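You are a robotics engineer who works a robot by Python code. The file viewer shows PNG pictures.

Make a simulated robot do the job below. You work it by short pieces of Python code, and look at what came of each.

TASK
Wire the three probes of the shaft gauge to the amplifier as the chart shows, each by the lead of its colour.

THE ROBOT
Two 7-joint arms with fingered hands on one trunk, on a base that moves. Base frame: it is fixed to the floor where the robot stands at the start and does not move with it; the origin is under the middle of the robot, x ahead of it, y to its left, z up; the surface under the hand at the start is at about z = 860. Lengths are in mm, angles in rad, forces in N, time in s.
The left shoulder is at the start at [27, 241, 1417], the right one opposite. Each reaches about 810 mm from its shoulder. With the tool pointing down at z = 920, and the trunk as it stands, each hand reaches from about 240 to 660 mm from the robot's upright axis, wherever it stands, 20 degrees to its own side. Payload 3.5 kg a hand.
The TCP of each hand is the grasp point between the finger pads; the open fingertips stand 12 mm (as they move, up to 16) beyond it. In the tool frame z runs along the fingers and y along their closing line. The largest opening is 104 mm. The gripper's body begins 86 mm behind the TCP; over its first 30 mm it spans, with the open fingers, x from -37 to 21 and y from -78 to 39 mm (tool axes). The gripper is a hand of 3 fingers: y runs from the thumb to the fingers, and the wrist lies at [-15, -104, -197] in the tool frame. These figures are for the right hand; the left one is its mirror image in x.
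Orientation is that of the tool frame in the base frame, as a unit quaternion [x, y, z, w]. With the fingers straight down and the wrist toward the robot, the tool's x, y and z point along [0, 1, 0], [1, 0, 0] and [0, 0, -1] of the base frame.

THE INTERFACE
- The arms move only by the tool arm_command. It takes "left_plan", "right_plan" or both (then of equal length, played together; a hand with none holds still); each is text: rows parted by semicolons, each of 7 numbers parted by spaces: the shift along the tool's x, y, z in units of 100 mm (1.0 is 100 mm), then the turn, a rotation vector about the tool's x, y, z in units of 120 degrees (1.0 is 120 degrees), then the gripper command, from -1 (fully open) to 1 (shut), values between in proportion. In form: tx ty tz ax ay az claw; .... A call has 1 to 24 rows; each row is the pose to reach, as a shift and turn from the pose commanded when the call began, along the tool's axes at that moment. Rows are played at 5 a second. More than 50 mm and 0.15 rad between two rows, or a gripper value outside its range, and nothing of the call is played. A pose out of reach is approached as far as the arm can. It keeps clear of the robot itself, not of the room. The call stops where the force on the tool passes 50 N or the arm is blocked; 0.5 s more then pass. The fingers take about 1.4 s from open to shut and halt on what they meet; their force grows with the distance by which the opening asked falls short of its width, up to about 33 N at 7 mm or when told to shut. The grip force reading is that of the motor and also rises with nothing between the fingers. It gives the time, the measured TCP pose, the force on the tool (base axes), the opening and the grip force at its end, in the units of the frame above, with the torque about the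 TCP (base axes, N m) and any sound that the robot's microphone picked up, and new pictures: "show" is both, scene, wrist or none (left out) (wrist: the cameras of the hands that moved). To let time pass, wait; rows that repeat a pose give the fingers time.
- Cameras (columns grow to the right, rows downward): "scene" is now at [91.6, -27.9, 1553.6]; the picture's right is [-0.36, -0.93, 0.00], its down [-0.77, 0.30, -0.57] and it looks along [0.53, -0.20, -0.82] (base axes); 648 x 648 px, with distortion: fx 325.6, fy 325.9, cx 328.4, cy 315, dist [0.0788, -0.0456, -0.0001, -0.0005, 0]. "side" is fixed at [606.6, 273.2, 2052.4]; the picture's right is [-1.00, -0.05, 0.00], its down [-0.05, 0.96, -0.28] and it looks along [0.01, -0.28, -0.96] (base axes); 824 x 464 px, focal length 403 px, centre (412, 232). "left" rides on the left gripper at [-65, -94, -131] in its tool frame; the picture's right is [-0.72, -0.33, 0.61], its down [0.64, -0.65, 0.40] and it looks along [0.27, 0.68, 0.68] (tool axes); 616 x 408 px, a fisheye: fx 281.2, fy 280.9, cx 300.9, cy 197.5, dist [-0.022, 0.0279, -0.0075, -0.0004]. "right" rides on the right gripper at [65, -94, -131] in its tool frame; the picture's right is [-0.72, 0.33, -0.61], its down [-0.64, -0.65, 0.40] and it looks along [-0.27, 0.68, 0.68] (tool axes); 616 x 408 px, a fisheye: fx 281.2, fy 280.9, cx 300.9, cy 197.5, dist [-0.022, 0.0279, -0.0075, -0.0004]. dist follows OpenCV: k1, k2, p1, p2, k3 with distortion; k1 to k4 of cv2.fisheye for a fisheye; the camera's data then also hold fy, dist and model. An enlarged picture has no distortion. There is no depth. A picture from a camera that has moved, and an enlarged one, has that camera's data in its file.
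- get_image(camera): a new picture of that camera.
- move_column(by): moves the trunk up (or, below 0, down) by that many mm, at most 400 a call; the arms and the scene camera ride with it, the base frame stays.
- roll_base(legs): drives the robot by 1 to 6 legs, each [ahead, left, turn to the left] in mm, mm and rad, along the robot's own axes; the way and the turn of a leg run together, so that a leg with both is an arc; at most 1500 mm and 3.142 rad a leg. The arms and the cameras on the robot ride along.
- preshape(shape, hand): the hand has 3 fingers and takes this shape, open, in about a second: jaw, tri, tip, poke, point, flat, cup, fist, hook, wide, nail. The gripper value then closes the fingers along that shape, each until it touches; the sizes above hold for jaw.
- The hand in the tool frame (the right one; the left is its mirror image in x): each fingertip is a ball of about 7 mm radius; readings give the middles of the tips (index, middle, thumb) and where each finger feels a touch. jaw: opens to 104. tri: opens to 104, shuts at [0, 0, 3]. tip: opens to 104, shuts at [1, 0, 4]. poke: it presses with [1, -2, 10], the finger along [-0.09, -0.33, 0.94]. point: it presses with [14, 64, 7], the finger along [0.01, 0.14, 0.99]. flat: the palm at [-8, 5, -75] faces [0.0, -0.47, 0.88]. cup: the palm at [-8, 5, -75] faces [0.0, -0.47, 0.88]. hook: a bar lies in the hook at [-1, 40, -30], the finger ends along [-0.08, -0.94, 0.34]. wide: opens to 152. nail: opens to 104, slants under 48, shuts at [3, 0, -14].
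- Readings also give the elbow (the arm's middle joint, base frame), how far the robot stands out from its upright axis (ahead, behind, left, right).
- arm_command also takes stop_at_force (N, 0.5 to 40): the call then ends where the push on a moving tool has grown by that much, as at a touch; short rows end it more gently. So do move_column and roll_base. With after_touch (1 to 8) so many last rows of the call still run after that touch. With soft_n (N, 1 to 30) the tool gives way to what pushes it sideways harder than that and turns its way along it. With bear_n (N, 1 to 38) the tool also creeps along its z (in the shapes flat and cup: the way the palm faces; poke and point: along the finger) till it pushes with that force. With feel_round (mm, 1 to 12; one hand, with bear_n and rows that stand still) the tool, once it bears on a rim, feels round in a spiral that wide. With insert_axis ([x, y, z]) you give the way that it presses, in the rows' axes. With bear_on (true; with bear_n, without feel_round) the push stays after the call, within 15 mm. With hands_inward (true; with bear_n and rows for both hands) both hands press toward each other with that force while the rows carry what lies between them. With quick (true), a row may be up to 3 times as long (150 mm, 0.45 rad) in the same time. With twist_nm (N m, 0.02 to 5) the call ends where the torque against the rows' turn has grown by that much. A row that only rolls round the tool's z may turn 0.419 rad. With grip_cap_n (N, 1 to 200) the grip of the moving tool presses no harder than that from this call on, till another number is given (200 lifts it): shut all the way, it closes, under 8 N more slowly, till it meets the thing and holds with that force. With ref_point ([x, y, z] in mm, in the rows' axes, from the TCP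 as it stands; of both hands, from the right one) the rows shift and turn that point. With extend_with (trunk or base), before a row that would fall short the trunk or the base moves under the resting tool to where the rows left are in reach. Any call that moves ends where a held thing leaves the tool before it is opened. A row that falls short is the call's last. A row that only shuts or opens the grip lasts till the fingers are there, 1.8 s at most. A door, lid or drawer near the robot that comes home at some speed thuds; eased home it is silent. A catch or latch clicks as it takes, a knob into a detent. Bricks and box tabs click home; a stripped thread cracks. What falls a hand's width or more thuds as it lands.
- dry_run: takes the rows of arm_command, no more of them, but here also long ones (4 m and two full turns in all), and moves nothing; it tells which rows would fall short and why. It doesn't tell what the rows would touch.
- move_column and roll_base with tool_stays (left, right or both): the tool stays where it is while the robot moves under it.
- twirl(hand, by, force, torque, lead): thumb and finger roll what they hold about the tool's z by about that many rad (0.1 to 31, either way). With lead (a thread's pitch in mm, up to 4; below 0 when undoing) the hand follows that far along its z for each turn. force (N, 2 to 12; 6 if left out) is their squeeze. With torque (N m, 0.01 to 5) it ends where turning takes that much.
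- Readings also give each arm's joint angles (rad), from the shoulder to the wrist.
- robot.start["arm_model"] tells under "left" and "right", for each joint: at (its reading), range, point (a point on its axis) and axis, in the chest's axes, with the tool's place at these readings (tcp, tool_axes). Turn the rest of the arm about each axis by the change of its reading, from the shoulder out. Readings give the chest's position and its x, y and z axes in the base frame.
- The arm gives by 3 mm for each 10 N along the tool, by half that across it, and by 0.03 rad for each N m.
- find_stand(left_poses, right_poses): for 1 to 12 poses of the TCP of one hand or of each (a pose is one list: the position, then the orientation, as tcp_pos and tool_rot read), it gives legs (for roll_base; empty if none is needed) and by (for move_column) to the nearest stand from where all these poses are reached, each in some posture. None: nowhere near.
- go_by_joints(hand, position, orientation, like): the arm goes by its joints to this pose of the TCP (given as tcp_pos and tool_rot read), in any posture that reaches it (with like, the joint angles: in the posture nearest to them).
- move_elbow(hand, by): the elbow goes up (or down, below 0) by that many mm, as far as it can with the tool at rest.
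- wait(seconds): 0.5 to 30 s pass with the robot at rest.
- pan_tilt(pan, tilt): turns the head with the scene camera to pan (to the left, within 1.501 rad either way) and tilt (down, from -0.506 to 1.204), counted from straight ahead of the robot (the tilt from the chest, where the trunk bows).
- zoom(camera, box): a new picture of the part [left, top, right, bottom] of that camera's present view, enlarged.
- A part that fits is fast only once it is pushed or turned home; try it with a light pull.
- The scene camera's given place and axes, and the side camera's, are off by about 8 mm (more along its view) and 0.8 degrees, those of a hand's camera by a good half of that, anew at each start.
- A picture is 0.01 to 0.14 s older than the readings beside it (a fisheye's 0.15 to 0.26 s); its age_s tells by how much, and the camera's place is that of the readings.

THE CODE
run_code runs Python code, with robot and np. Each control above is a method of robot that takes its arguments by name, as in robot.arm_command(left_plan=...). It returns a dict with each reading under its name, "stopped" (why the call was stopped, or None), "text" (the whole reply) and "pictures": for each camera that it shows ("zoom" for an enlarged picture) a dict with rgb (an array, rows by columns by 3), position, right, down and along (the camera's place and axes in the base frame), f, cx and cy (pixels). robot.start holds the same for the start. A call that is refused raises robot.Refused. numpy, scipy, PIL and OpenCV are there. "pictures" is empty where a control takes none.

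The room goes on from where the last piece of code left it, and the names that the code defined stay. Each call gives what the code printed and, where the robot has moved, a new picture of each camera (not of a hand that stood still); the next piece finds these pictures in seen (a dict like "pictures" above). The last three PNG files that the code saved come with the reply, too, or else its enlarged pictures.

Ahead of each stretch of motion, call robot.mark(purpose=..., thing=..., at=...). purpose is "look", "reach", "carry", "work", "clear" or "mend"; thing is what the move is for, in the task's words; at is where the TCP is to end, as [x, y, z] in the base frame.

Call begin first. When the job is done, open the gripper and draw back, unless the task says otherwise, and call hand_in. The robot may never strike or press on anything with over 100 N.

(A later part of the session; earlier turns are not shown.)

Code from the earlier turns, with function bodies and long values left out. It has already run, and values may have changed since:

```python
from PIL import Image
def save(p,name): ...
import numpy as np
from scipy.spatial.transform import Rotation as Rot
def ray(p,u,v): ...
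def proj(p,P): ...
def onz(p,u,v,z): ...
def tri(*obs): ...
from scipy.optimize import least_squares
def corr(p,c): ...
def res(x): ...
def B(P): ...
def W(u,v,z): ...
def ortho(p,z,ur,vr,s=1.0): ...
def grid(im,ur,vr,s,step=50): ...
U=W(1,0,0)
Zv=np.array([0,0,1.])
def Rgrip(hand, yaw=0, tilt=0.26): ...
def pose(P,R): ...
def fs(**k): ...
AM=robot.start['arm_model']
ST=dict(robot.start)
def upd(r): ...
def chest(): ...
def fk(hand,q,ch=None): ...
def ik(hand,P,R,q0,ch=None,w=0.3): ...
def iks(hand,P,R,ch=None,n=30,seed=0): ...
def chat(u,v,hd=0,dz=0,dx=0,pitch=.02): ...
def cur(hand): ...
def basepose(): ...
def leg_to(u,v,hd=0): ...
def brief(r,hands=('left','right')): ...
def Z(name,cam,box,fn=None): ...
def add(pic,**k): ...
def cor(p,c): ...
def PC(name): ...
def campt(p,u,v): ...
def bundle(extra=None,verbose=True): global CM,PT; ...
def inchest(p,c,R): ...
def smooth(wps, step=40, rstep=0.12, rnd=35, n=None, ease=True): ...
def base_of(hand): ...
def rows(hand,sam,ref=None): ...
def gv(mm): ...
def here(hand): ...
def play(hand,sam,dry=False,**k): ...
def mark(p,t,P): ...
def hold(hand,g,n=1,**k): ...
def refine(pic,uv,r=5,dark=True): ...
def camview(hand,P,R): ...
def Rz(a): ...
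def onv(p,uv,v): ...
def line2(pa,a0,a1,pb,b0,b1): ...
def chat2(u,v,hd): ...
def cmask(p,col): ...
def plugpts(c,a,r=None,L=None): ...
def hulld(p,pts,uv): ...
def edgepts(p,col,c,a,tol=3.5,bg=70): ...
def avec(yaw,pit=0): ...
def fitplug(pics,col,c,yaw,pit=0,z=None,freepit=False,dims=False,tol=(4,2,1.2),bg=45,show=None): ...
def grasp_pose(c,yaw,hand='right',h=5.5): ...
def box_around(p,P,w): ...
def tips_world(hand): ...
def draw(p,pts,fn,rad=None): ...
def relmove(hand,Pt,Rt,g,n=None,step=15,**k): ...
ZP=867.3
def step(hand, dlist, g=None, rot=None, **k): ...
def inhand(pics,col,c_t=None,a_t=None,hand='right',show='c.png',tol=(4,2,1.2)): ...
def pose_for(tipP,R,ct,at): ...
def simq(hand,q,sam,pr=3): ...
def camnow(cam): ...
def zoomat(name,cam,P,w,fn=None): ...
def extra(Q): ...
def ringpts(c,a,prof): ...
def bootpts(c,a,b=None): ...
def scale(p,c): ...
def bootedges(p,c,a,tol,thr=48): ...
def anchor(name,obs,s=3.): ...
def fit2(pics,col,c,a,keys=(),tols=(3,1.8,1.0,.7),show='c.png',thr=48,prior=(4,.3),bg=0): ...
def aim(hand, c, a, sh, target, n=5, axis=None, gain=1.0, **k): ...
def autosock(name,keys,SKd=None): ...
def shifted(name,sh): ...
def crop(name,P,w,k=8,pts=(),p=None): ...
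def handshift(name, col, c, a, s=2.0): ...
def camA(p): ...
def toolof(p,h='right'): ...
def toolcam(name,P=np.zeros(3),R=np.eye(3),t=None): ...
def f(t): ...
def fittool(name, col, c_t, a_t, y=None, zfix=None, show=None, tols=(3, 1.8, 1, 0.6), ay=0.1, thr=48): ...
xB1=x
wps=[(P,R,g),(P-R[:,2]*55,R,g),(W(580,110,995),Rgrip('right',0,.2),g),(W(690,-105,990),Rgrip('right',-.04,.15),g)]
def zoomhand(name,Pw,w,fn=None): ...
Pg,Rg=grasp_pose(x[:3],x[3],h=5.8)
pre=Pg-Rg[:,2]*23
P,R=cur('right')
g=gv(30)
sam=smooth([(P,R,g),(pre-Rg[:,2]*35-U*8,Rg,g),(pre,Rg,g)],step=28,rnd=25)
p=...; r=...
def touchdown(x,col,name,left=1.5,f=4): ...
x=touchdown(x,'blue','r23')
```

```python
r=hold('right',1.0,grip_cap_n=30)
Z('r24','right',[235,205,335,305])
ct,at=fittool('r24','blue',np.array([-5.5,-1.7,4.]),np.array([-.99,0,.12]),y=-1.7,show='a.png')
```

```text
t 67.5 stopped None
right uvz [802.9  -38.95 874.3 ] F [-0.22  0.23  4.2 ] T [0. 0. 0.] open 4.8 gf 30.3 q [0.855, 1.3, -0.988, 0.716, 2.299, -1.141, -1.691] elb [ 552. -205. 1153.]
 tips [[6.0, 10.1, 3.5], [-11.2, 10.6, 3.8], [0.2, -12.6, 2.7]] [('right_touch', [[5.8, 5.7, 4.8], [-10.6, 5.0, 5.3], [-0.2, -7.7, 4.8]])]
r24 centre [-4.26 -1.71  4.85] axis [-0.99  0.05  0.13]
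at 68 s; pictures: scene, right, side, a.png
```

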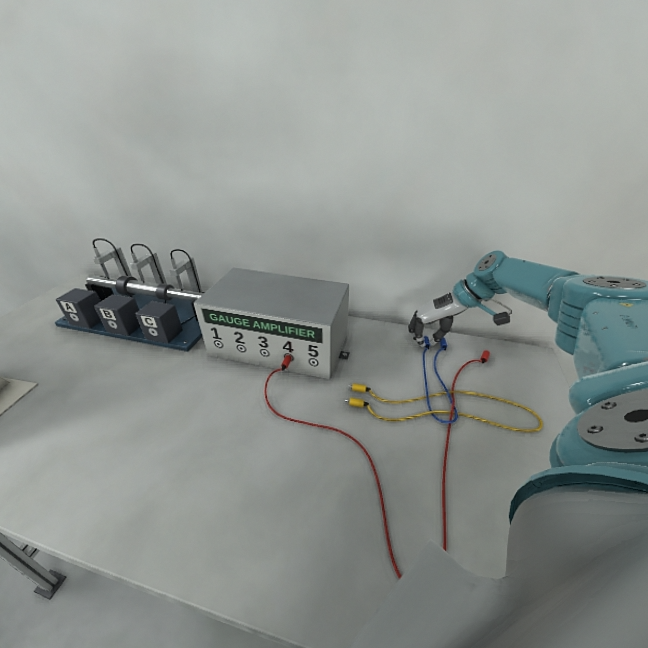

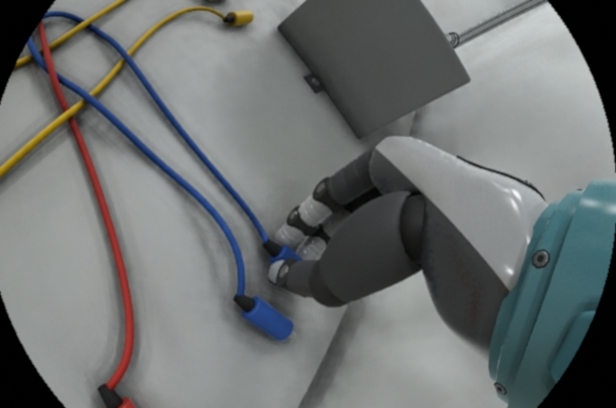

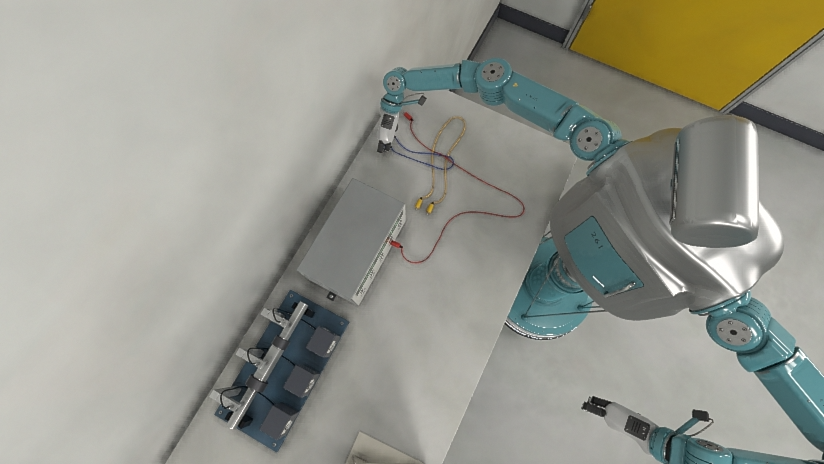

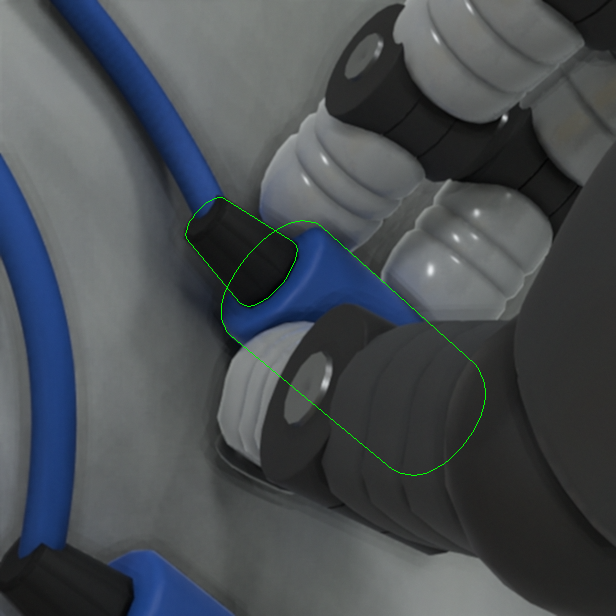

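```python
P,R=cur('right')
wps=[(P,R,1),(P+Zv*55-U*12,Rgrip('right',.15,.15),1),(W(700,-115,1085),Rgrip('right',.05,.5),1),(W(600,-195,1235),Rgrip('right',0,.8),1),(W(580,-200,1385),Rgrip('right',0,1.05),1)]
sam=[(P+Zv*5,R,1)]+smooth([(P+Zv*5,R,1)]+wps[1:],step=30,rnd=40); print(len(sam))
r=play('right',sam,dry=True)
q=simq('right',np.array(ST['right_joint angles']),sam)
```

```text
23
every row is in reach
right fingertips at the last pose, as now bent (base frame): [[448.0, -422.0, 1378.0], [456.0, -425.0, 1392.0], [441.0, -443.0, 1383.0]]
    [803. -39. 879.] [ 0.86  1.31 -0.99  0.73  2.29 -1.14 -1.68] 0.0 [ 553. -208. 1156.]
    [784. -46. 939.] [ 0.8   1.6  -1.03  1.16  2.39 -0.94 -1.54] 0.0 [ 535. -266. 1216.]
    [ 744.  -79. 1010.] [ 0.86  1.98 -1.17  1.63  2.5  -0.68 -1.52] 0.0 [ 480. -324. 1297.]
    [ 702. -113. 1081.] [ 0.97  2.31 -1.21  1.94  2.51 -0.56 -1.52] 0.0 [ 402. -362. 1346.]
    [ 658. -149. 1148.] [ 1.2   2.57 -1.18  2.13  2.39 -0.65 -1.43] 0.0 [ 315. -394. 1341.]
    [ 614. -184. 1216.] [ 1.75  2.57 -0.98  2.2   2.04 -1.16 -1.12] 0.0 [ 294. -422. 1219.]
    [ 592. -197. 1297.] [ 1.73  2.55 -0.69  2.14  2.11 -1.26 -1.11] 0.0 [ 293. -422. 1231.]
    [ 581. -200. 1376.] [ 1.6   2.53 -0.45  2.01  2.16 -1.29 -1.12] 0.0 [ 297. -418. 1266.]
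    [ 580. -200. 1385.] [ 1.58  2.53 -0.43  1.99  2.16 -1.29 -1.13] 0.0 [ 297. -418. 1270.]
at 68 s; pictures: scene, side
```

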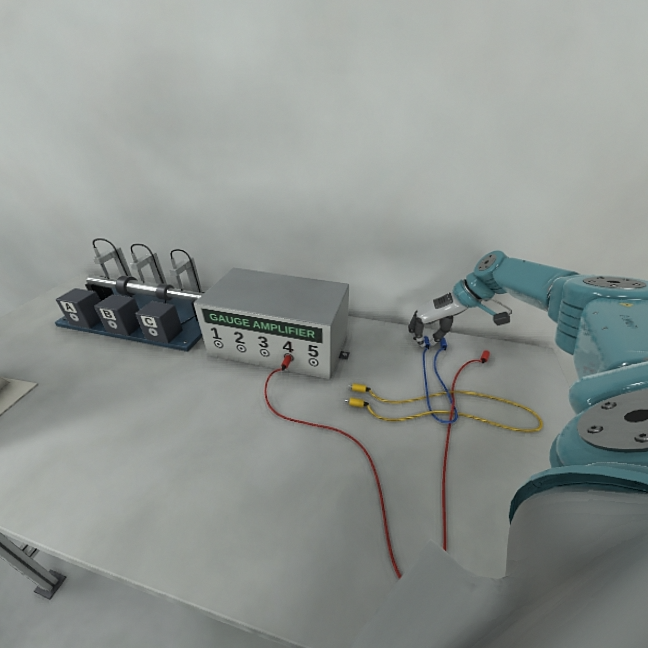

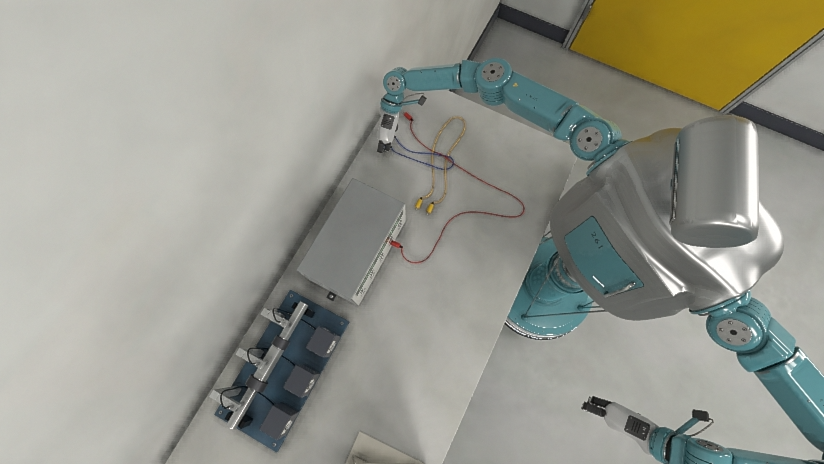

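```python
for yw,ph,ue in[(-.6,1.05,640),(-.9,.9,620),(-.3,.6,620)]:
    wps=[(P+Zv*5,R,1),(P+Zv*55-U*12,Rgrip('right',.13,.15),1),(W(715,-110,1085),Rgrip('right',yw*.3,ph*.5),1),(W(ue+15,-175,1235),Rgrip('right',yw*.7,ph*.8),1),(W(ue,-180,1385),Rgrip('right',yw,ph),1)]
    sam=smooth(wps,step=30,rnd=40); print(yw,ph,len(sam))
    q=simq('right',np.array(ST['right_joint angles']),sam,5)
    q=simq('right',q,smooth([wps[-1],(W(560,100,1390),Rgrip('right',0,1.05),1)]),5)
```

```text
-0.6 1.05 21
    [800. -39. 891.] [ 0.84  1.37 -0.99  0.83  2.31 -1.1  -1.64] 0.0 [ 551. -221. 1166.]
    [ 750.  -77. 1013.] [ 0.79  2.02 -1.13  1.7   2.4  -0.54 -1.32] 0.0 [ 477. -322. 1310.]
    [ 694. -133. 1137.] [ 0.83  2.57 -1.1   2.18  2.07 -0.28 -0.82] 0.0 [ 346. -344. 1408.]
    [ 652. -176. 1268.] [ 1.35  2.57 -0.74  2.29  1.58 -0.99 -0.38] 0.0 [ 301. -405. 1318.]
    [ 640. -180. 1385.] [ 1.15  2.57 -0.34  2.13  1.59 -1.21 -0.32] 0.0 [ 307. -381. 1369.]
    [ 636. -166. 1385.] [ 1.13  2.56 -0.32  2.14  1.61 -1.2  -0.31] 0.0 [ 309. -379. 1372.]
    [ 589.   -2. 1388.] [ 0.82  2.51  0.04  2.19  1.73 -1.05 -0.16] 0.0 [ 345. -331. 1423.]
    [ 560.  100. 1390.] [ 0.56  2.54  0.25  2.14  1.76 -0.89 -0.11] 0.0 [ 363. -279. 1459.]
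-0.9 0.9 22
    [800. -39. 890.] [ 0.84  1.37 -0.99  0.82  2.31 -1.1  -1.64] 0.0 [ 551. -220. 1166.]
    [ 752.  -75. 1009.] [ 0.77  1.99 -1.1   1.66  2.39 -0.58 -1.25] 0.0 [ 483. -317. 1305.]
    [ 693. -128. 1126.] [ 0.71  2.57 -1.06  2.15  2.15 -0.27 -0.7 ] 0.0 [ 359. -323. 1425.]
    [ 636. -173. 1245.] [ 1.26  2.57 -0.7   2.32  1.57 -1.08 -0.09] 0.0 [ 306. -396. 1340.]
    [ 621. -180. 1377.] [ 0.98  2.57 -0.23  2.08  1.61 -1.45 -0.  ] 0.0 [ 319. -356. 1402.]
    [ 620. -180. 1385.] [ 0.96  2.57 -0.2   2.05  1.61 -1.47 -0.01] 0.0 [ 321. -353. 1406.]
    [ 617. -166. 1385.] [ 0.95  2.56 -0.17  2.07  1.62 -1.45 -0.  ] 0.0 [ 323. -352. 1407.]
    [ 582.   -2. 1388.] [ 0.74  2.47  0.15  2.17  1.71 -1.21 -0.02] 0.0 [ 360. -318. 1429.]
    [ 560.  100. 1390.] [ 0.52  2.45  0.33  2.14  1.7  -0.99 -0.09] 0.0 [ 388. -279. 1448.]
-0.3 0.6 22
    [800. -39. 890.] [ 0.84  1.37 -0.99  0.82  2.31 -1.1  -1.64] 0.0 [ 551. -220. 1166.]
    [ 752.  -75. 1009.] [ 0.82  1.92 -1.09  1.53  2.45 -0.77 -1.37] 0.0 [ 493. -313. 1287.]
    [ 693. -128. 1126.] [ 0.91  2.38 -1.07  1.9   2.5  -0.71 -1.22] 0.0 [ 386. -356. 1370.]
    [ 636. -173. 1245.] [ 1.24  2.57 -0.82  1.98  2.26 -1.06 -0.91] 0.0 [ 309. -395. 1340.]
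    [ 621. -180. 1377.] [ 1.1   2.57 -0.42  1.72  2.27 -1.31 -0.8 ] 0.0 [ 313. -374. 1378.]
    [ 620. -180. 1385.] [ 1.08  2.57 -0.4   1.7   2.27 -1.33 -0.8 ] 0.0 [ 314. -372. 1381.]
    [ 617. -166. 1385.] [ 1.08  2.57 -0.38  1.74  2.26 -1.3  -0.77] 0.0 [ 313. -372. 1382.]
    [ 582.   -2. 1388.] [ 0.86  2.57 -0.06  2.08  2.07 -0.96 -0.42] 0.0 [ 328. -335. 1424.]
    [ 560.  100. 1390.] [ 0.56  2.57  0.23  2.14  1.78 -0.86 -0.12] 0.0 [ 357. -279. 1462.]
at 68 s; pictures: none, as the robot has not moved
```

```python
q0=np.array(ST['right_joint angles'])
for Pt,yw,ph in[(W(680,-170,1385),-.3,1.3),(W(660,-170,1385),0,1.5),(W(660,-170,1385),-.6,1.05)]:
    Rt=Rgrip('right',yw,ph); o=[x for x in iks('right',Pt,Rt,n=30) if x[1][4]>0 and x[1][5]<0 and x[1][1]<1.7]
    print(yw,ph,[(round(m,2),q.round(2).tolist(),B(p[3]).round().tolist()) for m,q,p in o[:3]])
wps=[(P+Zv*5,R,1),(P+Zv*55-U*12,Rgrip('right',.15,.15),1),(W(740,-100,1030),Rgrip('right',.05,.35),1),(W(680,-160,1130),Rgrip('right',0,.5),1)]
q=simq('right',q0,smooth(wps,step=30),2)
```

```text
-0.3 1.3 [(0.19, [-0.45, 1.35, 1.95, 2.17, 1.08, -1.82, -0.94], [506.0, -308.0, 1191.0]), (0.16, [-1.0, 1.25, 2.36, 2.17, 1.18, -1.65, -0.86], [474.0, -343.0, 1204.0]), (0.15, [-0.24, 1.36, 1.77, 2.17, 1.06, -1.86, -0.97], [513.0, -298.0, 1188.0])]
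0 1.5 [(0.32, [-0.68, 1.08, 2.18, 2.2, 1.46, -1.43, -1.23], [450.0, -353.0, 1146.0]), (0.32, [-0.62, 1.1, 2.15, 2.2, 1.44, -1.46, -1.23], [456.0, -347.0, 1144.0]), (0.32, [-0.29, 1.17, 1.95, 2.2, 1.37, -1.62, -1.26], [487.0, -316.0, 1138.0])]
-0.6 1.05 []
    [800. -39. 890.] [ 0.84  1.36 -0.99  0.82  2.31 -1.11 -1.64] 0.0 [ 551. -219. 1165.]
    [786. -46. 936.] [ 0.8   1.58 -1.02  1.13  2.38 -0.97 -1.54] 0.0 [ 537. -262. 1211.]
    [765. -70. 980.] [ 0.82  1.83 -1.12  1.42  2.49 -0.79 -1.53] 0.0 [ 508. -302. 1266.]
    [ 743.  -96. 1024.] [ 0.88  2.04 -1.19  1.65  2.53 -0.68 -1.52] 0.0 [ 467. -332. 1307.]
    [ 718. -122. 1067.] [ 0.95  2.23 -1.22  1.81  2.55 -0.65 -1.52] 0.0 [ 422. -354. 1336.]
    [ 693. -147. 1109.] [ 1.02  2.41 -1.21  1.92  2.56 -0.67 -1.53] 0.0 [ 373. -371. 1355.]
    [ 680. -160. 1130.] [ 1.05  2.49 -1.2   1.96  2.57 -0.69 -1.54] 0.0 [ 347. -377. 1360.]
at 68 s; pictures: none, as the robot has not moved
```

```python
def ikz(hand,P,R,q0,ez,ch=None):
    rg=np.array(AM[hand]['range'])
    def f(q):
        p,T_,pts=fk(hand,q,ch); return np.r_[p-P,200*Rot.from_matrix(T_@R.T).as_rotvec(),.3*(pts[3][2]-ez),.05*(q-q0)]
    s=least_squares(f,np.clip(q0,rg[:,0]+1e-3,rg[:,1]-1e-3),bounds=(rg[:,0],rg[:,1])); return s.x
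PA=W(780,-48,945); RA=Rgrip('right',.13,.2)
qa=simq('right',q0,smooth([(P,R,1),(PA,RA,1)],step=30),9)
for ez in(1130,1090):
    q=qa
    for e in np.linspace(fk('right',qa)[2][3][2],ez,8): q=ikz('right',PA,RA,q,e)
    print('elbow',ez,q,B(fk('right',q)[2][3]).round())
    w1=[(PA,RA,1),(W(715,-115,1085),Rgrip('right',.05,.7),1),(W(630,-175,1235),Rgrip('right',0,1.15),1),(W(610,-170,1395),Rgrip('right',0,1.45),1)]
    q=simq('right',q,smooth(w1,step=30,rnd=40),4)
    q=simq('right',q,smooth([w1[-1],(W(540,60,1395),Rgrip('right',.2,1.3),1)],step=30),4)
    q=simq('right',q,smooth([(W(540,60,1395),Rgrip('right',.2,1.3),1),(W(450,120,1150),Rgrip('right',.2,.6),1),(W(520,250,912),Rgrip('right',.2,.15),1)],step=30),5)
```

```text
[800. -40. 883.] [ 0.83  1.35 -0.99  0.81  2.32 -1.1  -1.66] 0.0 [ 551. -219. 1162.]
    [780. -48. 945.] [ 0.77  1.65 -1.03  1.23  2.43 -0.89 -1.54] 0.0 [ 531. -274. 1227.]
elbow 1130 [ 2.83  1.88 -2.57  1.3   1.8  -1.17 -1.29] [ 509. -287. 1138.]
    [776. -52. 954.] [ 2.82  1.88 -2.54  1.31  1.78 -1.19 -1.29] 0.0 [ 509. -288. 1140.]
    [ 734.  -95. 1043.] [ 2.62  2.2  -1.94  1.87  1.45 -1.34 -1.14] 0.0 [ 441. -333. 1087.]
    [ 686. -136. 1136.] [ 2.6   2.36 -1.58  2.21  1.43 -1.45 -1.13] 0.0 [ 401. -345. 1064.]
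    [ 636. -170. 1230.] [ 2.64  2.36 -1.22  2.37  1.54 -1.57 -1.14] 0.0 [ 399. -347. 1066.]
    [ 617. -172. 1339.] [ 2.6   2.08 -0.96  2.32  1.55 -1.66 -1.08] 0.0 [ 451. -345. 1128.]
    [ 610. -170. 1395.] [ 2.58  1.91 -0.85  2.25  1.5  -1.72 -1.08] 0.0 [ 479. -333. 1168.]
    [ 607. -160. 1395.] [ 2.57  1.9  -0.86  2.27  1.5  -1.72 -1.05] 0.0 [ 482. -332. 1172.]
    [ 578.  -65. 1395.] [ 2.5   1.7  -0.92  2.38  1.47 -1.72 -0.73] 0.0 [ 511. -303. 1220.]
    [ 548.   35. 1395.] [ 2.41  1.41 -1.    2.39  1.37 -1.72 -0.44] 0.0 [ 540. -244. 1278.]
    [ 540.   60. 1395.] [ 2.39  1.34 -1.03  2.38  1.34 -1.72 -0.38] 0.0 [ 545. -225. 1291.]
    [ 536.   63. 1385.] [ 2.39  1.34 -1.04  2.4   1.35 -1.72 -0.34] 0.0 [ 545. -224. 1290.]
    [ 490.   93. 1259.] [ 2.5   1.33 -1.41  2.51  1.5  -1.61  0.07] 13.4 [ 545. -221. 1293.]
    [ 457.  131. 1130.] [ 2.87  1.21 -2.34  2.51  1.43 -1.12  0.34] 26.6 [ 537. -214. 1327.]
    [ 491.  197. 1009.] [ 2.4   1.13 -2.46  2.33  0.95 -0.74  0.57] 0.0 [ 560. -159. 1297.]
    [520. 250. 912.] [ 2.07  0.9  -2.48  1.9   1.07 -0.34  0.52] 0.0 [ 565.  -79. 1274.]
elbow 1090 [ 2.97  1.97 -2.57  1.31  1.66 -1.26 -1.28] [ 505. -280. 1114.]
    [776. -52. 954.] [ 2.96  1.95 -2.55  1.31  1.66 -1.28 -1.27] 0.0 [ 507. -280. 1119.]
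    [ 734.  -95. 1043.] [ 2.73  2.23 -1.97  1.87  1.4  -1.42 -1.15] 0.0 [ 444. -319. 1071.]
    [ 686. -136. 1136.] [ 2.72  2.37 -1.61  2.21  1.39 -1.54 -1.15] 0.0 [ 411. -329. 1051.]
    [ 636. -170. 1230.] [ 2.76  2.33 -1.26  2.37  1.51 -1.66 -1.15] 0.0 [ 416. -331. 1059.]
    [ 617. -172. 1339.] [ 2.74  2.04 -1.04  2.32  1.52 -1.74 -1.08] 0.0 [ 467. -330. 1126.]
    [ 610. -170. 1395.] [ 2.73  1.88 -0.96  2.25  1.47 -1.79 -1.09] 0.0 [ 491. -321. 1168.]
    [ 607. -160. 1395.] [ 2.73  1.86 -0.97  2.27  1.48 -1.78 -1.05] 0.0 [ 493. -320. 1172.]
    [ 578.  -65. 1395.] [ 2.65  1.68 -1.05  2.38  1.46 -1.74 -0.73] 0.0 [ 515. -299. 1219.]
    [ 548.   35. 1395.] [ 2.55  1.42 -1.15  2.39  1.38 -1.7  -0.44] 0.0 [ 537. -249. 1280.]
    [ 540.   60. 1395.] [ 2.53  1.35 -1.17  2.38  1.35 -1.68 -0.38] 0.0 [ 541. -233. 1294.]
    [ 536.   63. 1385.] [ 2.52  1.35 -1.18  2.4   1.36 -1.69 -0.34] 0.0 [ 541. -232. 1293.]
    [ 490.   93. 1259.] [ 2.61  1.34 -1.54  2.51  1.51 -1.58  0.07] 13.4 [ 542. -227. 1298.]
    [ 457.  131. 1130.] [ 2.9   1.2  -2.38  2.51  1.43 -1.11  0.34] 26.6 [ 535. -215. 1331.]
    [ 491.  197. 1009.] [ 2.41  1.12 -2.48  2.33  0.95 -0.74  0.58] 0.0 [ 559. -159. 1299.]
    [520. 250. 912.] [ 2.08  0.89 -2.49  1.9   1.07 -0.34  0.53] 0.0 [ 564.  -77. 1275.]
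at 68 s; pictures: none, as the robot has not moved
```

```python
PA=P+Zv*20-U*3; RA=R
qa=simq('right',q0,smooth([(P,R,1),(PA,RA,1)],step=30),9)
for ez in(1110,1095):
    q=qa
    for e in np.linspace(fk('right',qa)[2][3][2],ez,8): q=ikz('right',PA,RA,q,e)
    print('elbow',ez,q,B(fk('right',q)[2][3]).round())
    w1=[(PA,RA,1),(W(785,-48,945),Rgrip('right',.13,.25),1),(W(725,-110,1085),Rgrip('right',.05,.75),1),(W(650,-170,1235),Rgrip('right',0,1.2),1),(W(630,-165,1395),Rgrip('right',0,1.5),1)]
    q=simq('right',q,smooth(w1,step=30,rnd=40),3)
    q=simq('right',q,smooth([w1[-1],(W(560,100,1395),Rgrip('right',.2,1.3),1)],step=30),4)
    q=simq('right',q,smooth([(W(560,100,1395),Rgrip('right',.2,1.3),1),(W(480,230,1150),Rgrip('right',.2,.6),1),(W(520,270,912),Rgrip('right',.2,.15),1)],step=30),5)
```

```text
[802. -39. 881.] [ 0.86  1.32 -0.99  0.75  2.3  -1.14 -1.67] 0.0 [ 552. -210. 1157.]
    [800. -39. 894.] [ 0.86  1.36 -0.99  0.81  2.3  -1.13 -1.63] 0.0 [ 551. -219. 1166.]
elbow 1110 [ 0.48  1.13  0.01  0.81  1.64 -1.38 -1.52] [ 539. -207. 1110.]
    [797. -41. 905.] [ 0.34  1.16  0.1   0.93  1.67 -1.34 -1.47] 0.0 [ 533. -226. 1112.]
    [771. -63. 978.] [-0.2   1.04  0.82  1.51  1.45 -1.36 -1.24] 0.0 [ 484. -286. 1084.]
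    [ 739.  -96. 1053.] [-0.32  0.86  1.17  1.91  1.32 -1.44 -1.19] 0.0 [ 441. -308. 1054.]
    [ 704. -127. 1126.] [-0.34  0.77  1.43  2.17  1.32 -1.52 -1.2 ] 0.0 [ 419. -315. 1041.]
    [ 668. -156. 1200.] [-0.31  0.77  1.69  2.32  1.39 -1.61 -1.22] 0.0 [ 418. -316. 1042.]
    [ 644. -169. 1280.] [-0.29  0.92  1.88  2.35  1.45 -1.67 -1.19] 0.0 [ 446. -320. 1075.]
    [ 634. -166. 1366.] [-0.29  1.15  1.99  2.28  1.43 -1.71 -1.16] 0.0 [ 483. -317. 1133.]
    [ 630. -165. 1395.] [-0.29  1.23  2.02  2.25  1.41 -1.72 -1.17] 0.0 [ 494. -314. 1154.]
    [ 627. -155. 1395.] [-0.3   1.24  2.01  2.27  1.41 -1.71 -1.13] 0.0 [ 495. -313. 1158.]
    [ 601.  -56. 1395.] [-0.39  1.42  1.89  2.37  1.37 -1.66 -0.79] 0.0 [ 515. -298. 1208.]
    [ 574.   48. 1395.] [-0.5   1.69  1.79  2.36  1.28 -1.6  -0.48] 0.0 [ 536. -254. 1275.]
    [ 560.  100. 1395.] [-0.55  1.84  1.74  2.31  1.24 -1.57 -0.36] 0.0 [ 542. -222. 1306.]
    [ 557.  105. 1385.] [-0.57  1.84  1.73  2.32  1.24 -1.57 -0.32] 0.0 [ 543. -219. 1306.]
    [ 518.  169. 1266.] [-0.76  1.96  1.61  2.39  1.23 -1.5   0.1 ] 0.0 [ 554. -175. 1309.]
    [ 484.  230. 1139.] [-1.04  2.08  1.49  2.32  1.13 -1.29  0.38] 0.0 [ 565. -122. 1285.]
    [506. 256. 998.] [-1.15  2.1   1.1   2.1   1.04 -0.8   0.43] 0.0 [ 570. -112. 1258.]
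    [520. 270. 912.] [-1.15  2.26  0.78  1.83  1.16 -0.38  0.42] 0.0 [ 565.  -67. 1261.]
elbow 1095 [ 0.5   1.05  0.19  0.81  1.44 -1.47 -1.53] [ 536. -196. 1095.]
    [797. -41. 905.] [ 0.38  1.06  0.28  0.93  1.45 -1.46 -1.47] 0.0 [ 529. -212. 1091.]
    [771. -63. 978.] [-0.04  0.96  0.82  1.51  1.33 -1.48 -1.26] 0.0 [ 484. -265. 1061.]
    [ 739.  -96. 1053.] [-0.17  0.82  1.15  1.91  1.25 -1.56 -1.22] 0.0 [ 447. -284. 1035.]
    [ 704. -127. 1126.] [-0.19  0.75  1.4   2.17  1.27 -1.63 -1.23] 0.0 [ 431. -290. 1026.]
    [ 668. -156. 1200.] [-0.16  0.78  1.64  2.32  1.35 -1.72 -1.24] 0.0 [ 436. -292. 1033.]
    [ 644. -169. 1280.] [-0.13  0.95  1.8   2.35  1.41 -1.78 -1.21] 0.0 [ 466. -298. 1072.]
    [ 634. -166. 1366.] [-0.12  1.18  1.87  2.28  1.39 -1.78 -1.17] 0.0 [ 497. -301. 1134.]
    [ 630. -165. 1395.] [-0.12  1.25  1.89  2.25  1.38 -1.78 -1.18] 0.0 [ 505. -301. 1155.]
    [ 627. -155. 1395.] [-0.12  1.27  1.87  2.27  1.38 -1.77 -1.14] 0.0 [ 506. -300. 1159.]
    [ 601.  -56. 1395.] [-0.22  1.43  1.74  2.37  1.36 -1.69 -0.79] 0.0 [ 519. -292. 1207.]
    [ 574.   48. 1395.] [-0.34  1.69  1.62  2.36  1.29 -1.58 -0.47] 0.0 [ 533. -258. 1277.]
    [ 560.  100. 1395.] [-0.4   1.83  1.58  2.31  1.25 -1.53 -0.35] 0.0 [ 537. -230. 1311.]
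    [ 557.  105. 1385.] [-0.42  1.84  1.57  2.32  1.25 -1.53 -0.31] 0.0 [ 537. -227. 1312.]
    [ 518.  169. 1266.] [-0.62  1.96  1.45  2.39  1.25 -1.45  0.12] 0.0 [ 548. -184. 1321.]
    [ 484.  230. 1139.] [-0.91  2.09  1.33  2.32  1.14 -1.22  0.41] 0.0 [ 561. -127. 1303.]
    [506. 256. 998.] [-1.15  2.1   1.1   2.1   1.04 -0.8   0.43] 0.0 [ 570. -112. 1258.]
    [520. 270. 912.] [-1.15  2.26  0.78  1.83  1.16 -0.38  0.42] 0.0 [ 565.  -67. 1261.]
at 68 s; pictures: none, as the robot has not moved
```

```python
PA=W(705,-185,985); RA=Rgrip('right',-.15,.2)
sam=[(P+Zv*5,R,1)]+smooth([(P+Zv*5,R,1),(P+Zv*60-U*14,Rgrip('right',.13,.14),1),(PA,RA,1)],step=30,rnd=30)
qa=simq('right',q0,sam,4)
chU=chat(35,-39,.997,200,-36,-.075); q=qa
for s in smooth([(PA+Zv*400,RA,1),(W(530,-20,1385),Rgrip('right',0,.2),1),(W(470,230,1385),Rgrip('right',.25,.15),1)],step=45):
    q,e=ik('right',s[0],s[1],q,chU,w=1.); print('  up',B(s[0]).round(),q,round(e,1))
r=play('right',sam,dry=True)
```

```text
[803. -39. 879.] [ 0.86  1.31 -0.99  0.73  2.29 -1.14 -1.68] 0.0 [ 553. -208. 1156.]
    [773. -67. 944.] [ 0.78  1.69 -1.1   1.25  2.49 -0.89 -1.52] 0.0 [ 526. -281. 1235.]
    [ 719. -161.  977.] [ 0.92  2.09 -1.44  1.62  2.73 -0.67 -1.62] 0.0 [ 454. -343. 1309.]
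    [ 705. -185.  985.] [ 0.96  2.18 -1.5   1.68  2.75 -0.65 -1.64] 0.0 [ 432. -355. 1320.]
  up [ 693. -174. 1385.] [ 0.66  2.04 -1.29  1.66  2.58 -0.6  -1.39] 0.0
  up [ 669. -151. 1385.] [ 0.61  2.07 -1.25  1.78  2.55 -0.51 -1.32] 0.0
  up [ 640. -123. 1385.] [ 0.52  2.1  -1.18  1.93  2.5  -0.41 -1.24] 0.0
  up [ 610.  -95. 1385.] [ 0.39  2.13 -1.08  2.06  2.47 -0.29 -1.15] 0.0
  up [ 580.  -67. 1385.] [ 0.22  2.18 -0.95  2.17  2.46 -0.17 -1.07] 0.0
  up [ 551.  -39. 1385.] [ 0.03  2.24 -0.79  2.27  2.49 -0.03 -1.02] 0.0
  up [ 529.   -7. 1385.] [-0.16  2.3  -0.61  2.32  2.55  0.07 -0.99] 0.0
  up [ 518.   32. 1385.] [-0.34  2.35 -0.41  2.3   2.61  0.11 -0.95] 0.0
  up [ 508.   71. 1385.] [-0.48  2.41 -0.23  2.25  2.66  0.11 -0.91] 0.0
  up [ 499.  111. 1385.] [-0.6   2.47 -0.08  2.18  2.7   0.1  -0.87] 0.0
  up [ 489.  151. 1385.] [-0.71  2.54  0.05  2.09  2.73  0.07 -0.84] 0.0
  up [ 480.  190. 1385.] [-0.81  2.57  0.18  1.98  2.86  0.01 -0.95] 3.3
  up [ 473.  218. 1385.] [-0.89  2.57  0.31  1.89  1.85 -0.09  0.06] 0.2
  up [ 470.  230. 1385.] [-0.93  2.56  0.38  1.86  1.87 -0.14  0.03] 0.0
every row is in reach
right fingertips at the last pose, as now bent (base frame): [[563.0, -457.0, 979.0], [576.0, -466.0, 982.0], [555.0, -479.0, 981.0]]
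at 68 s; pictures: scene, side
```

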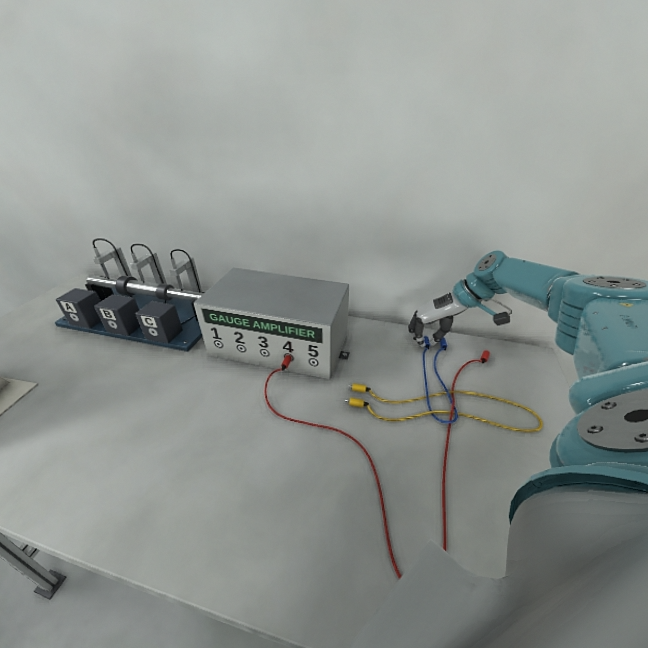

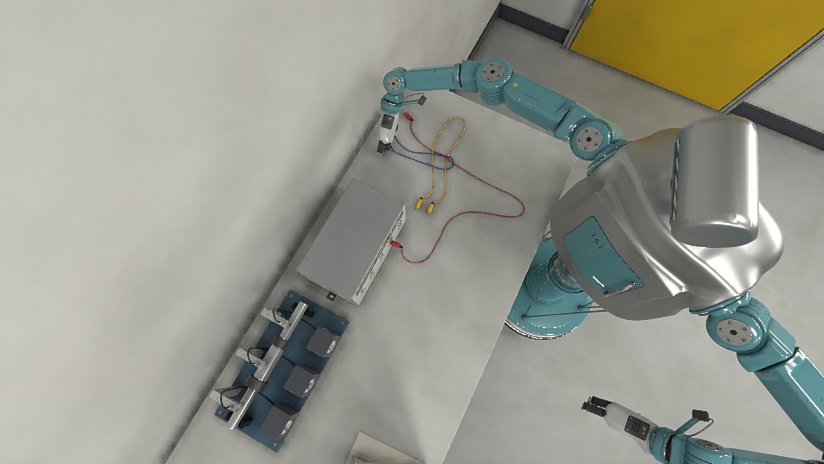

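```python
P1=P+Zv*22-U*3
q=simq('right',q0,smooth([(P,R,1),(P1,R,1)],step=30),9)
for e in np.linspace(fk('right',q)[2][3][2],1112,8): q=ikz('right',P1,R,q,e)
sam=smooth([(P1,R,1),(P+Zv*60-U*14,Rgrip('right',.13,.14),1),(PA,RA,1)],step=30,rnd=30)
q=simq('right',q,sam,3)
for i,s in enumerate(smooth([(PA+Zv*400,RA,1),(W(545,-30,1385),Rgrip('right',0,.2),1),(W(480,230,1385),Rgrip('right',.25,.15),1)],step=45)):
    q,e=ik('right',s[0],s[1],q,chU,w=1.)
    if i%2==0: print('  up',B(s[0]).round(),q,round(e,1),B(fk('right',q,chU)[2][3]).round())
```

```text
[802. -39. 882.] [ 0.86  1.32 -0.99  0.75  2.3  -1.14 -1.67] 0.0 [ 552. -211. 1158.]
    [800. -39. 896.] [ 0.86  1.36 -0.99  0.81  2.29 -1.13 -1.63] 0.0 [ 551. -219. 1167.]
    [797. -39. 906.] [ 0.4   1.17  0.04  0.89  1.68 -1.36 -1.47] 0.0 [ 536. -220. 1115.]
    [768. -76. 947.] [-0.15  1.12  0.67  1.29  1.59 -1.39 -1.22] 0.0 [ 500. -279. 1102.]
    [ 730. -141.  970.] [-0.39  0.93  1.1   1.56  1.46 -1.53 -1.1 ] 0.0 [ 449. -315. 1072.]
    [ 705. -185.  985.] [-0.48  0.82  1.29  1.68  1.44 -1.61 -1.07] 0.0 [ 418. -332. 1060.]
  up [ 692. -173. 1385.] [-0.47  0.9   1.06  1.66  1.35 -1.56 -0.95] 0.0 [ 417. -357. 1459.]
  up [ 636. -118. 1385.] [-0.48  0.83  0.98  1.94  1.33 -1.55 -0.76] 0.0 [ 402. -356. 1442.]
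  up [ 573.  -57. 1385.] [-0.45  0.82  0.82  2.19  1.26 -1.52 -0.54] 0.0 [ 400. -348. 1433.]
  up [ 533.   17. 1385.] [-0.26  0.91  0.48  2.26  1.17 -1.47 -0.33] 0.0 [ 435. -317. 1442.]
  up [ 512.  102. 1385.] [ 0.17  0.86  0.03  2.15  1.06 -1.51 -0.26] 0.0 [ 466. -238. 1435.]
  up [ 491.  187. 1385.] [ 0.48  0.67 -0.25  1.96  0.95 -1.56 -0.29] 0.0 [ 466. -150. 1428.]
  up [ 480.  230. 1385.] [ 0.59  0.57 -0.34  1.83  0.91 -1.55 -0.32] 0.0 [ 461. -109. 1432.]
at 68 s; pictures: none, as the robot has not moved
```

```python
mark('carry','blue lead',PA+Zv*400)
r=play('right',[(P+Zv*5,R,1),(P+Zv*14-U*2,R,1),(P1,R,1)])
r=brief(robot.move_elbow(hand='right',by=-53),['right'])
P,R=cur('right')
sam=smooth([(P,R,1),(P+Zv*38-U*12,Rgrip('right',.13,.14),1),(PA,RA,1)],step=30,rnd=30)
r=play('right',sam); print(r['right_fingertips'],r.get('right_touch'))
Z('r25','right',[235,205,335,305])
ct,at=fittool('r25','blue',ct,at,y=-1.7,show='a.png')
```

```text
t 68.6 stopped None
right uvz [800.64 -38.36 894.8 ] F [0.2  0.76 0.6 ] T [-0.    0.01 -0.05] open 3.8 gf 30.3 q [0.852, 1.365, -0.977, 0.817, 2.292, -1.131, -1.628] elb [ 552. -220. 1167.]
 err [ 0.73  0.6  -1.5 ] rot 0.0
  > right joints allow a turn about the tool's z of: [0.698, -0.175]
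t 70.5 stopped None
right uvz [799.71 -39.68 893.2 ] F [ 0.36 -0.05 -1.2 ] T [0.02 0.01 0.03] open 3.3 gf 30.3 q [0.496, 1.145, -0.03, 0.799, 1.662, -1.384, -1.529] elb [ 540. -208. 1109.]
t 73.1 stopped None
right uvz [ 705.   -186.23  985.  ] F [-0.14 -0.4   0.  ] T [-0.03 -0.01  0.03] open 3.3 gf 29.7 q [-0.607, 0.836, 1.302, 1.681, 1.524, -1.51, -1.063] elb [ 413. -347. 1080.]
 err [ 0.   -1.23  0.  ] rot 0.006
  > right joints allow a turn about the tool's z of: [2.269, -2.094]
[[5.2, 9.4, 4.8], [-11.7, 8.9, 4.4], [0.6, -12.3, 3.1]] [[5.3, 5.8, 4.6], [-11.1, 5.9, 5.6], [-0.2, -8.2, 4.9]]
r25 centre [-5.15 -1.71  6.08] axis [-0.99  0.01  0.12]
at 73 s; pictures: scene, right, side, a.png
```

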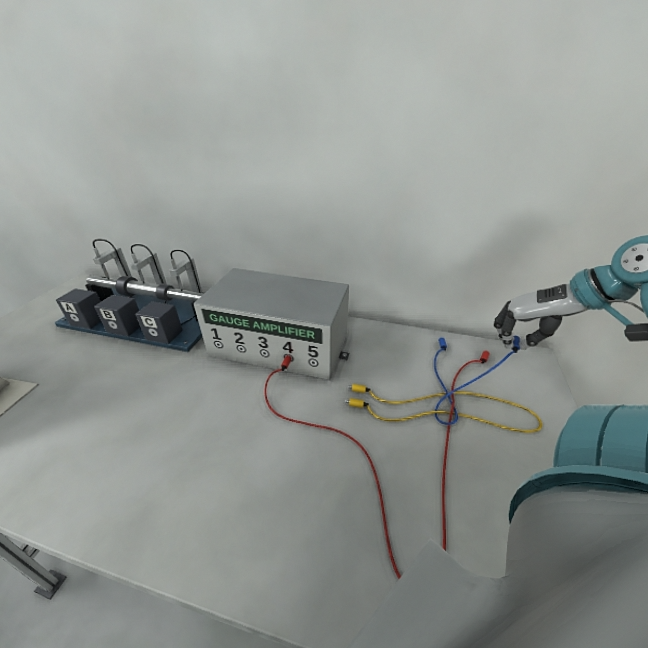

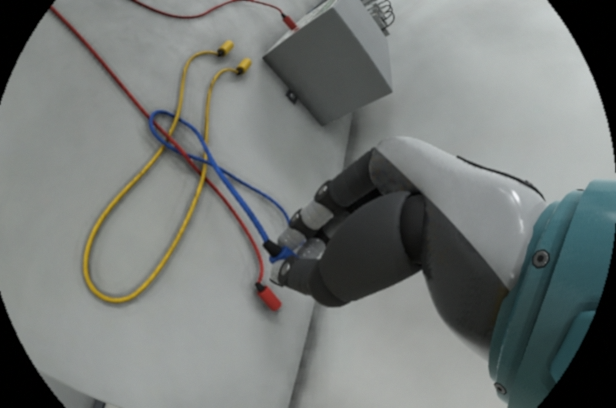

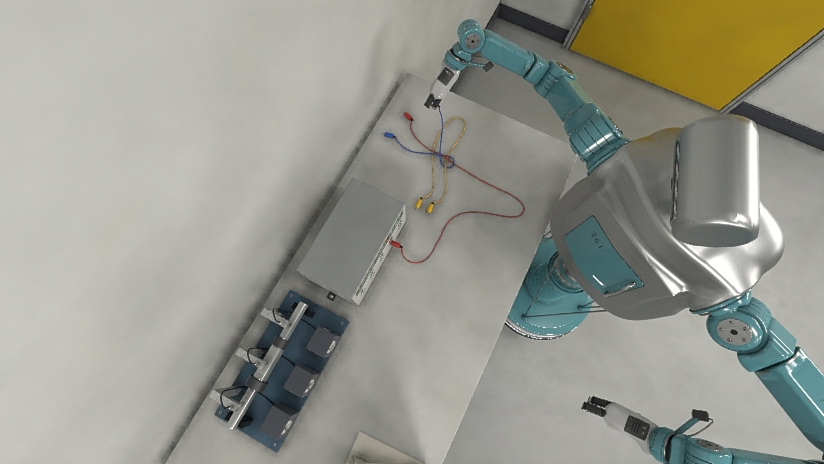

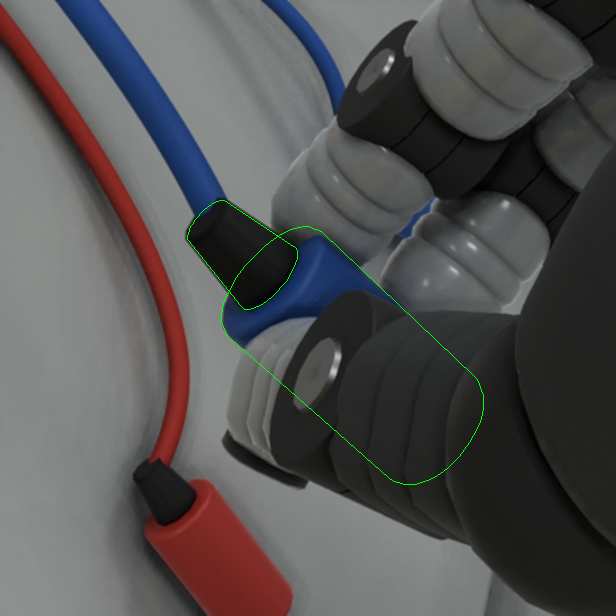

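```python
r=brief(robot.move_column(by=220),['right']); print(r['chest position'],r['right_fingertips'])
zoomat('s22','scene',W(680,-120,900),70,'a.png');zoomat('d9','side',W(680,-120,900),60,'b.png')
```

```text
t 76.5 stopped None
right uvz [ 705.77 -184.11 1205.5 ] F [-0.54 -0.03 -0.8 ] T [ 0.02 -0.    0.01] open 3.3 gf 30.4 q [-0.4, 0.848, 1.18, 1.641, 1.346, -1.639, -1.042] elb [ 421. -333. 1274.]
[18.7, -49.4, 1440.8] [[5.2, 9.4, 4.8], [-11.7, 8.9, 4.4], [0.6, -12.3, 3.1]]
at 78 s; pictures: scene, right, left, side, a.png, b.png
```

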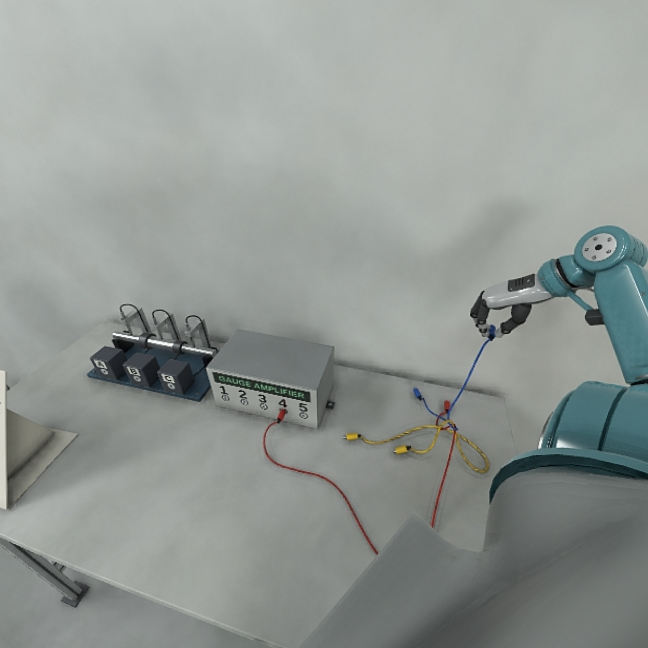

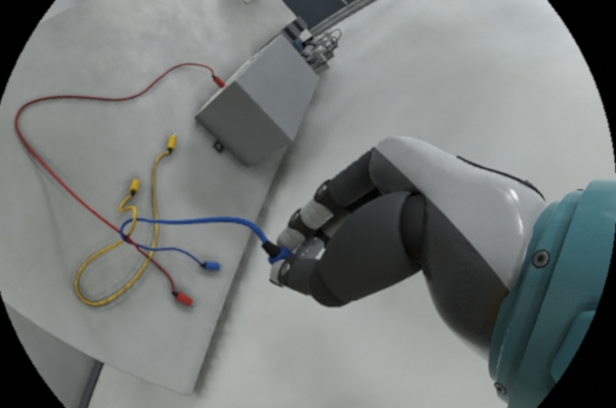

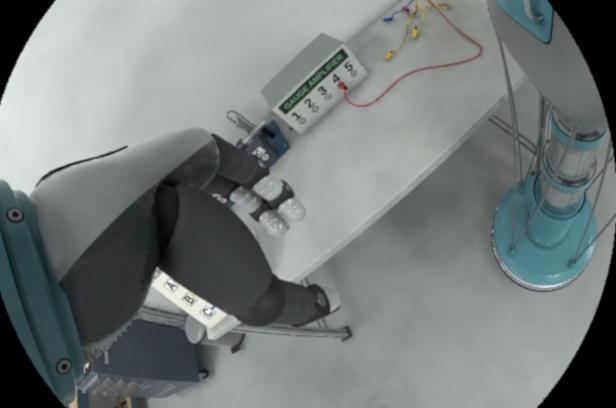

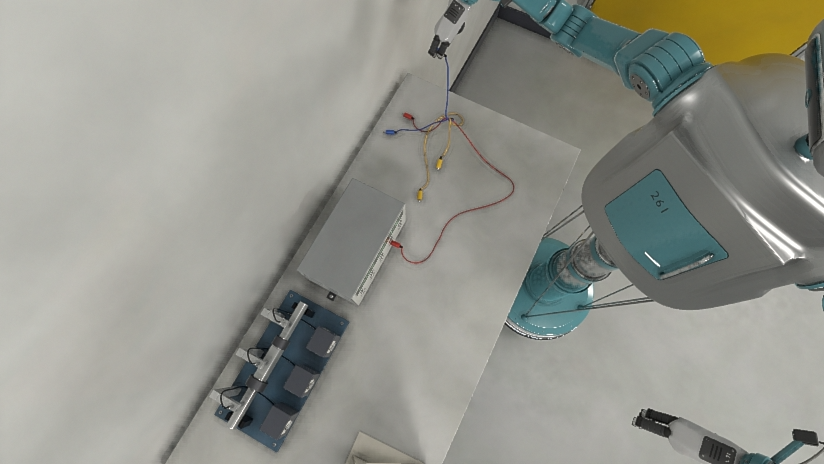

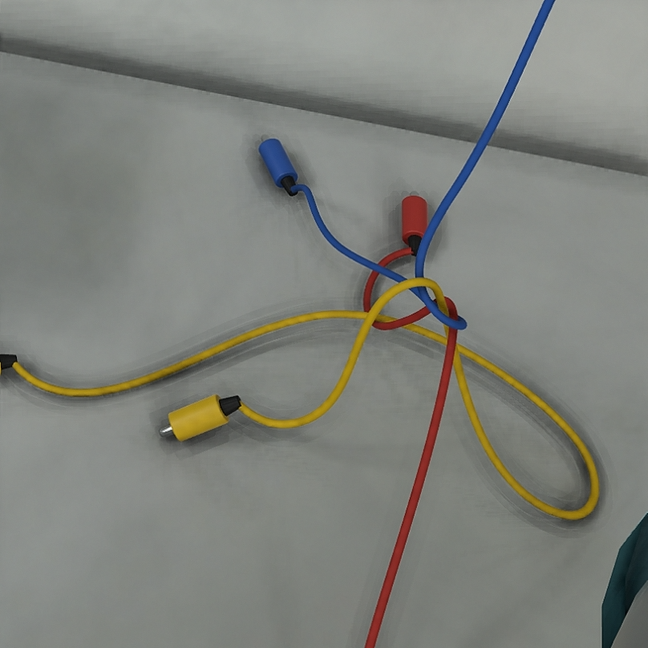

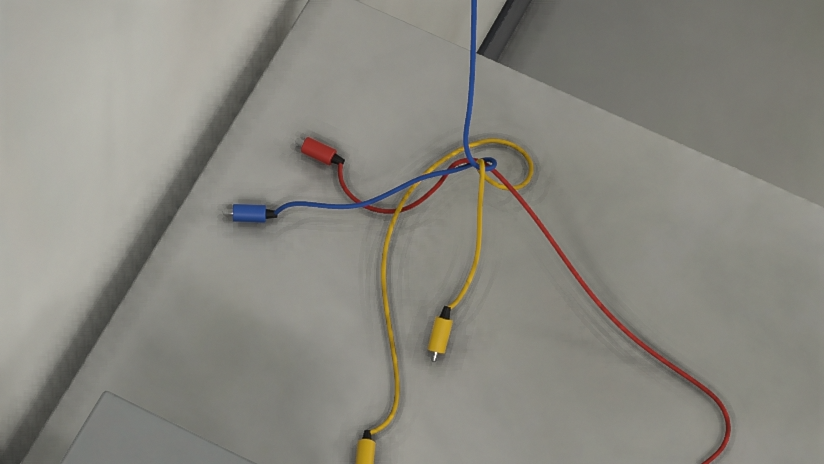

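```python
K,res_=tri((PC('s22'),440,308),(PC('d9'),482,163)); print(B(K),res_)
zoomat('s23','scene',K,54);zoomat('d10','side',K,39);zoomat('r26','right',K,36);zoomat('l18','left',K,34)
Image.fromarray(np.hstack([crop('s23',K,90,4),crop('d10',K,90,4)])).save('a.png')
Image.fromarray(np.hstack([crop('r26',K,180,2),crop('l18',K,90,4)])).save('b.png')
```

```text
[ 643.45 -158.22  979.65] [0.2, 0.2]
at 78 s; pictures: a.png, b.png
```

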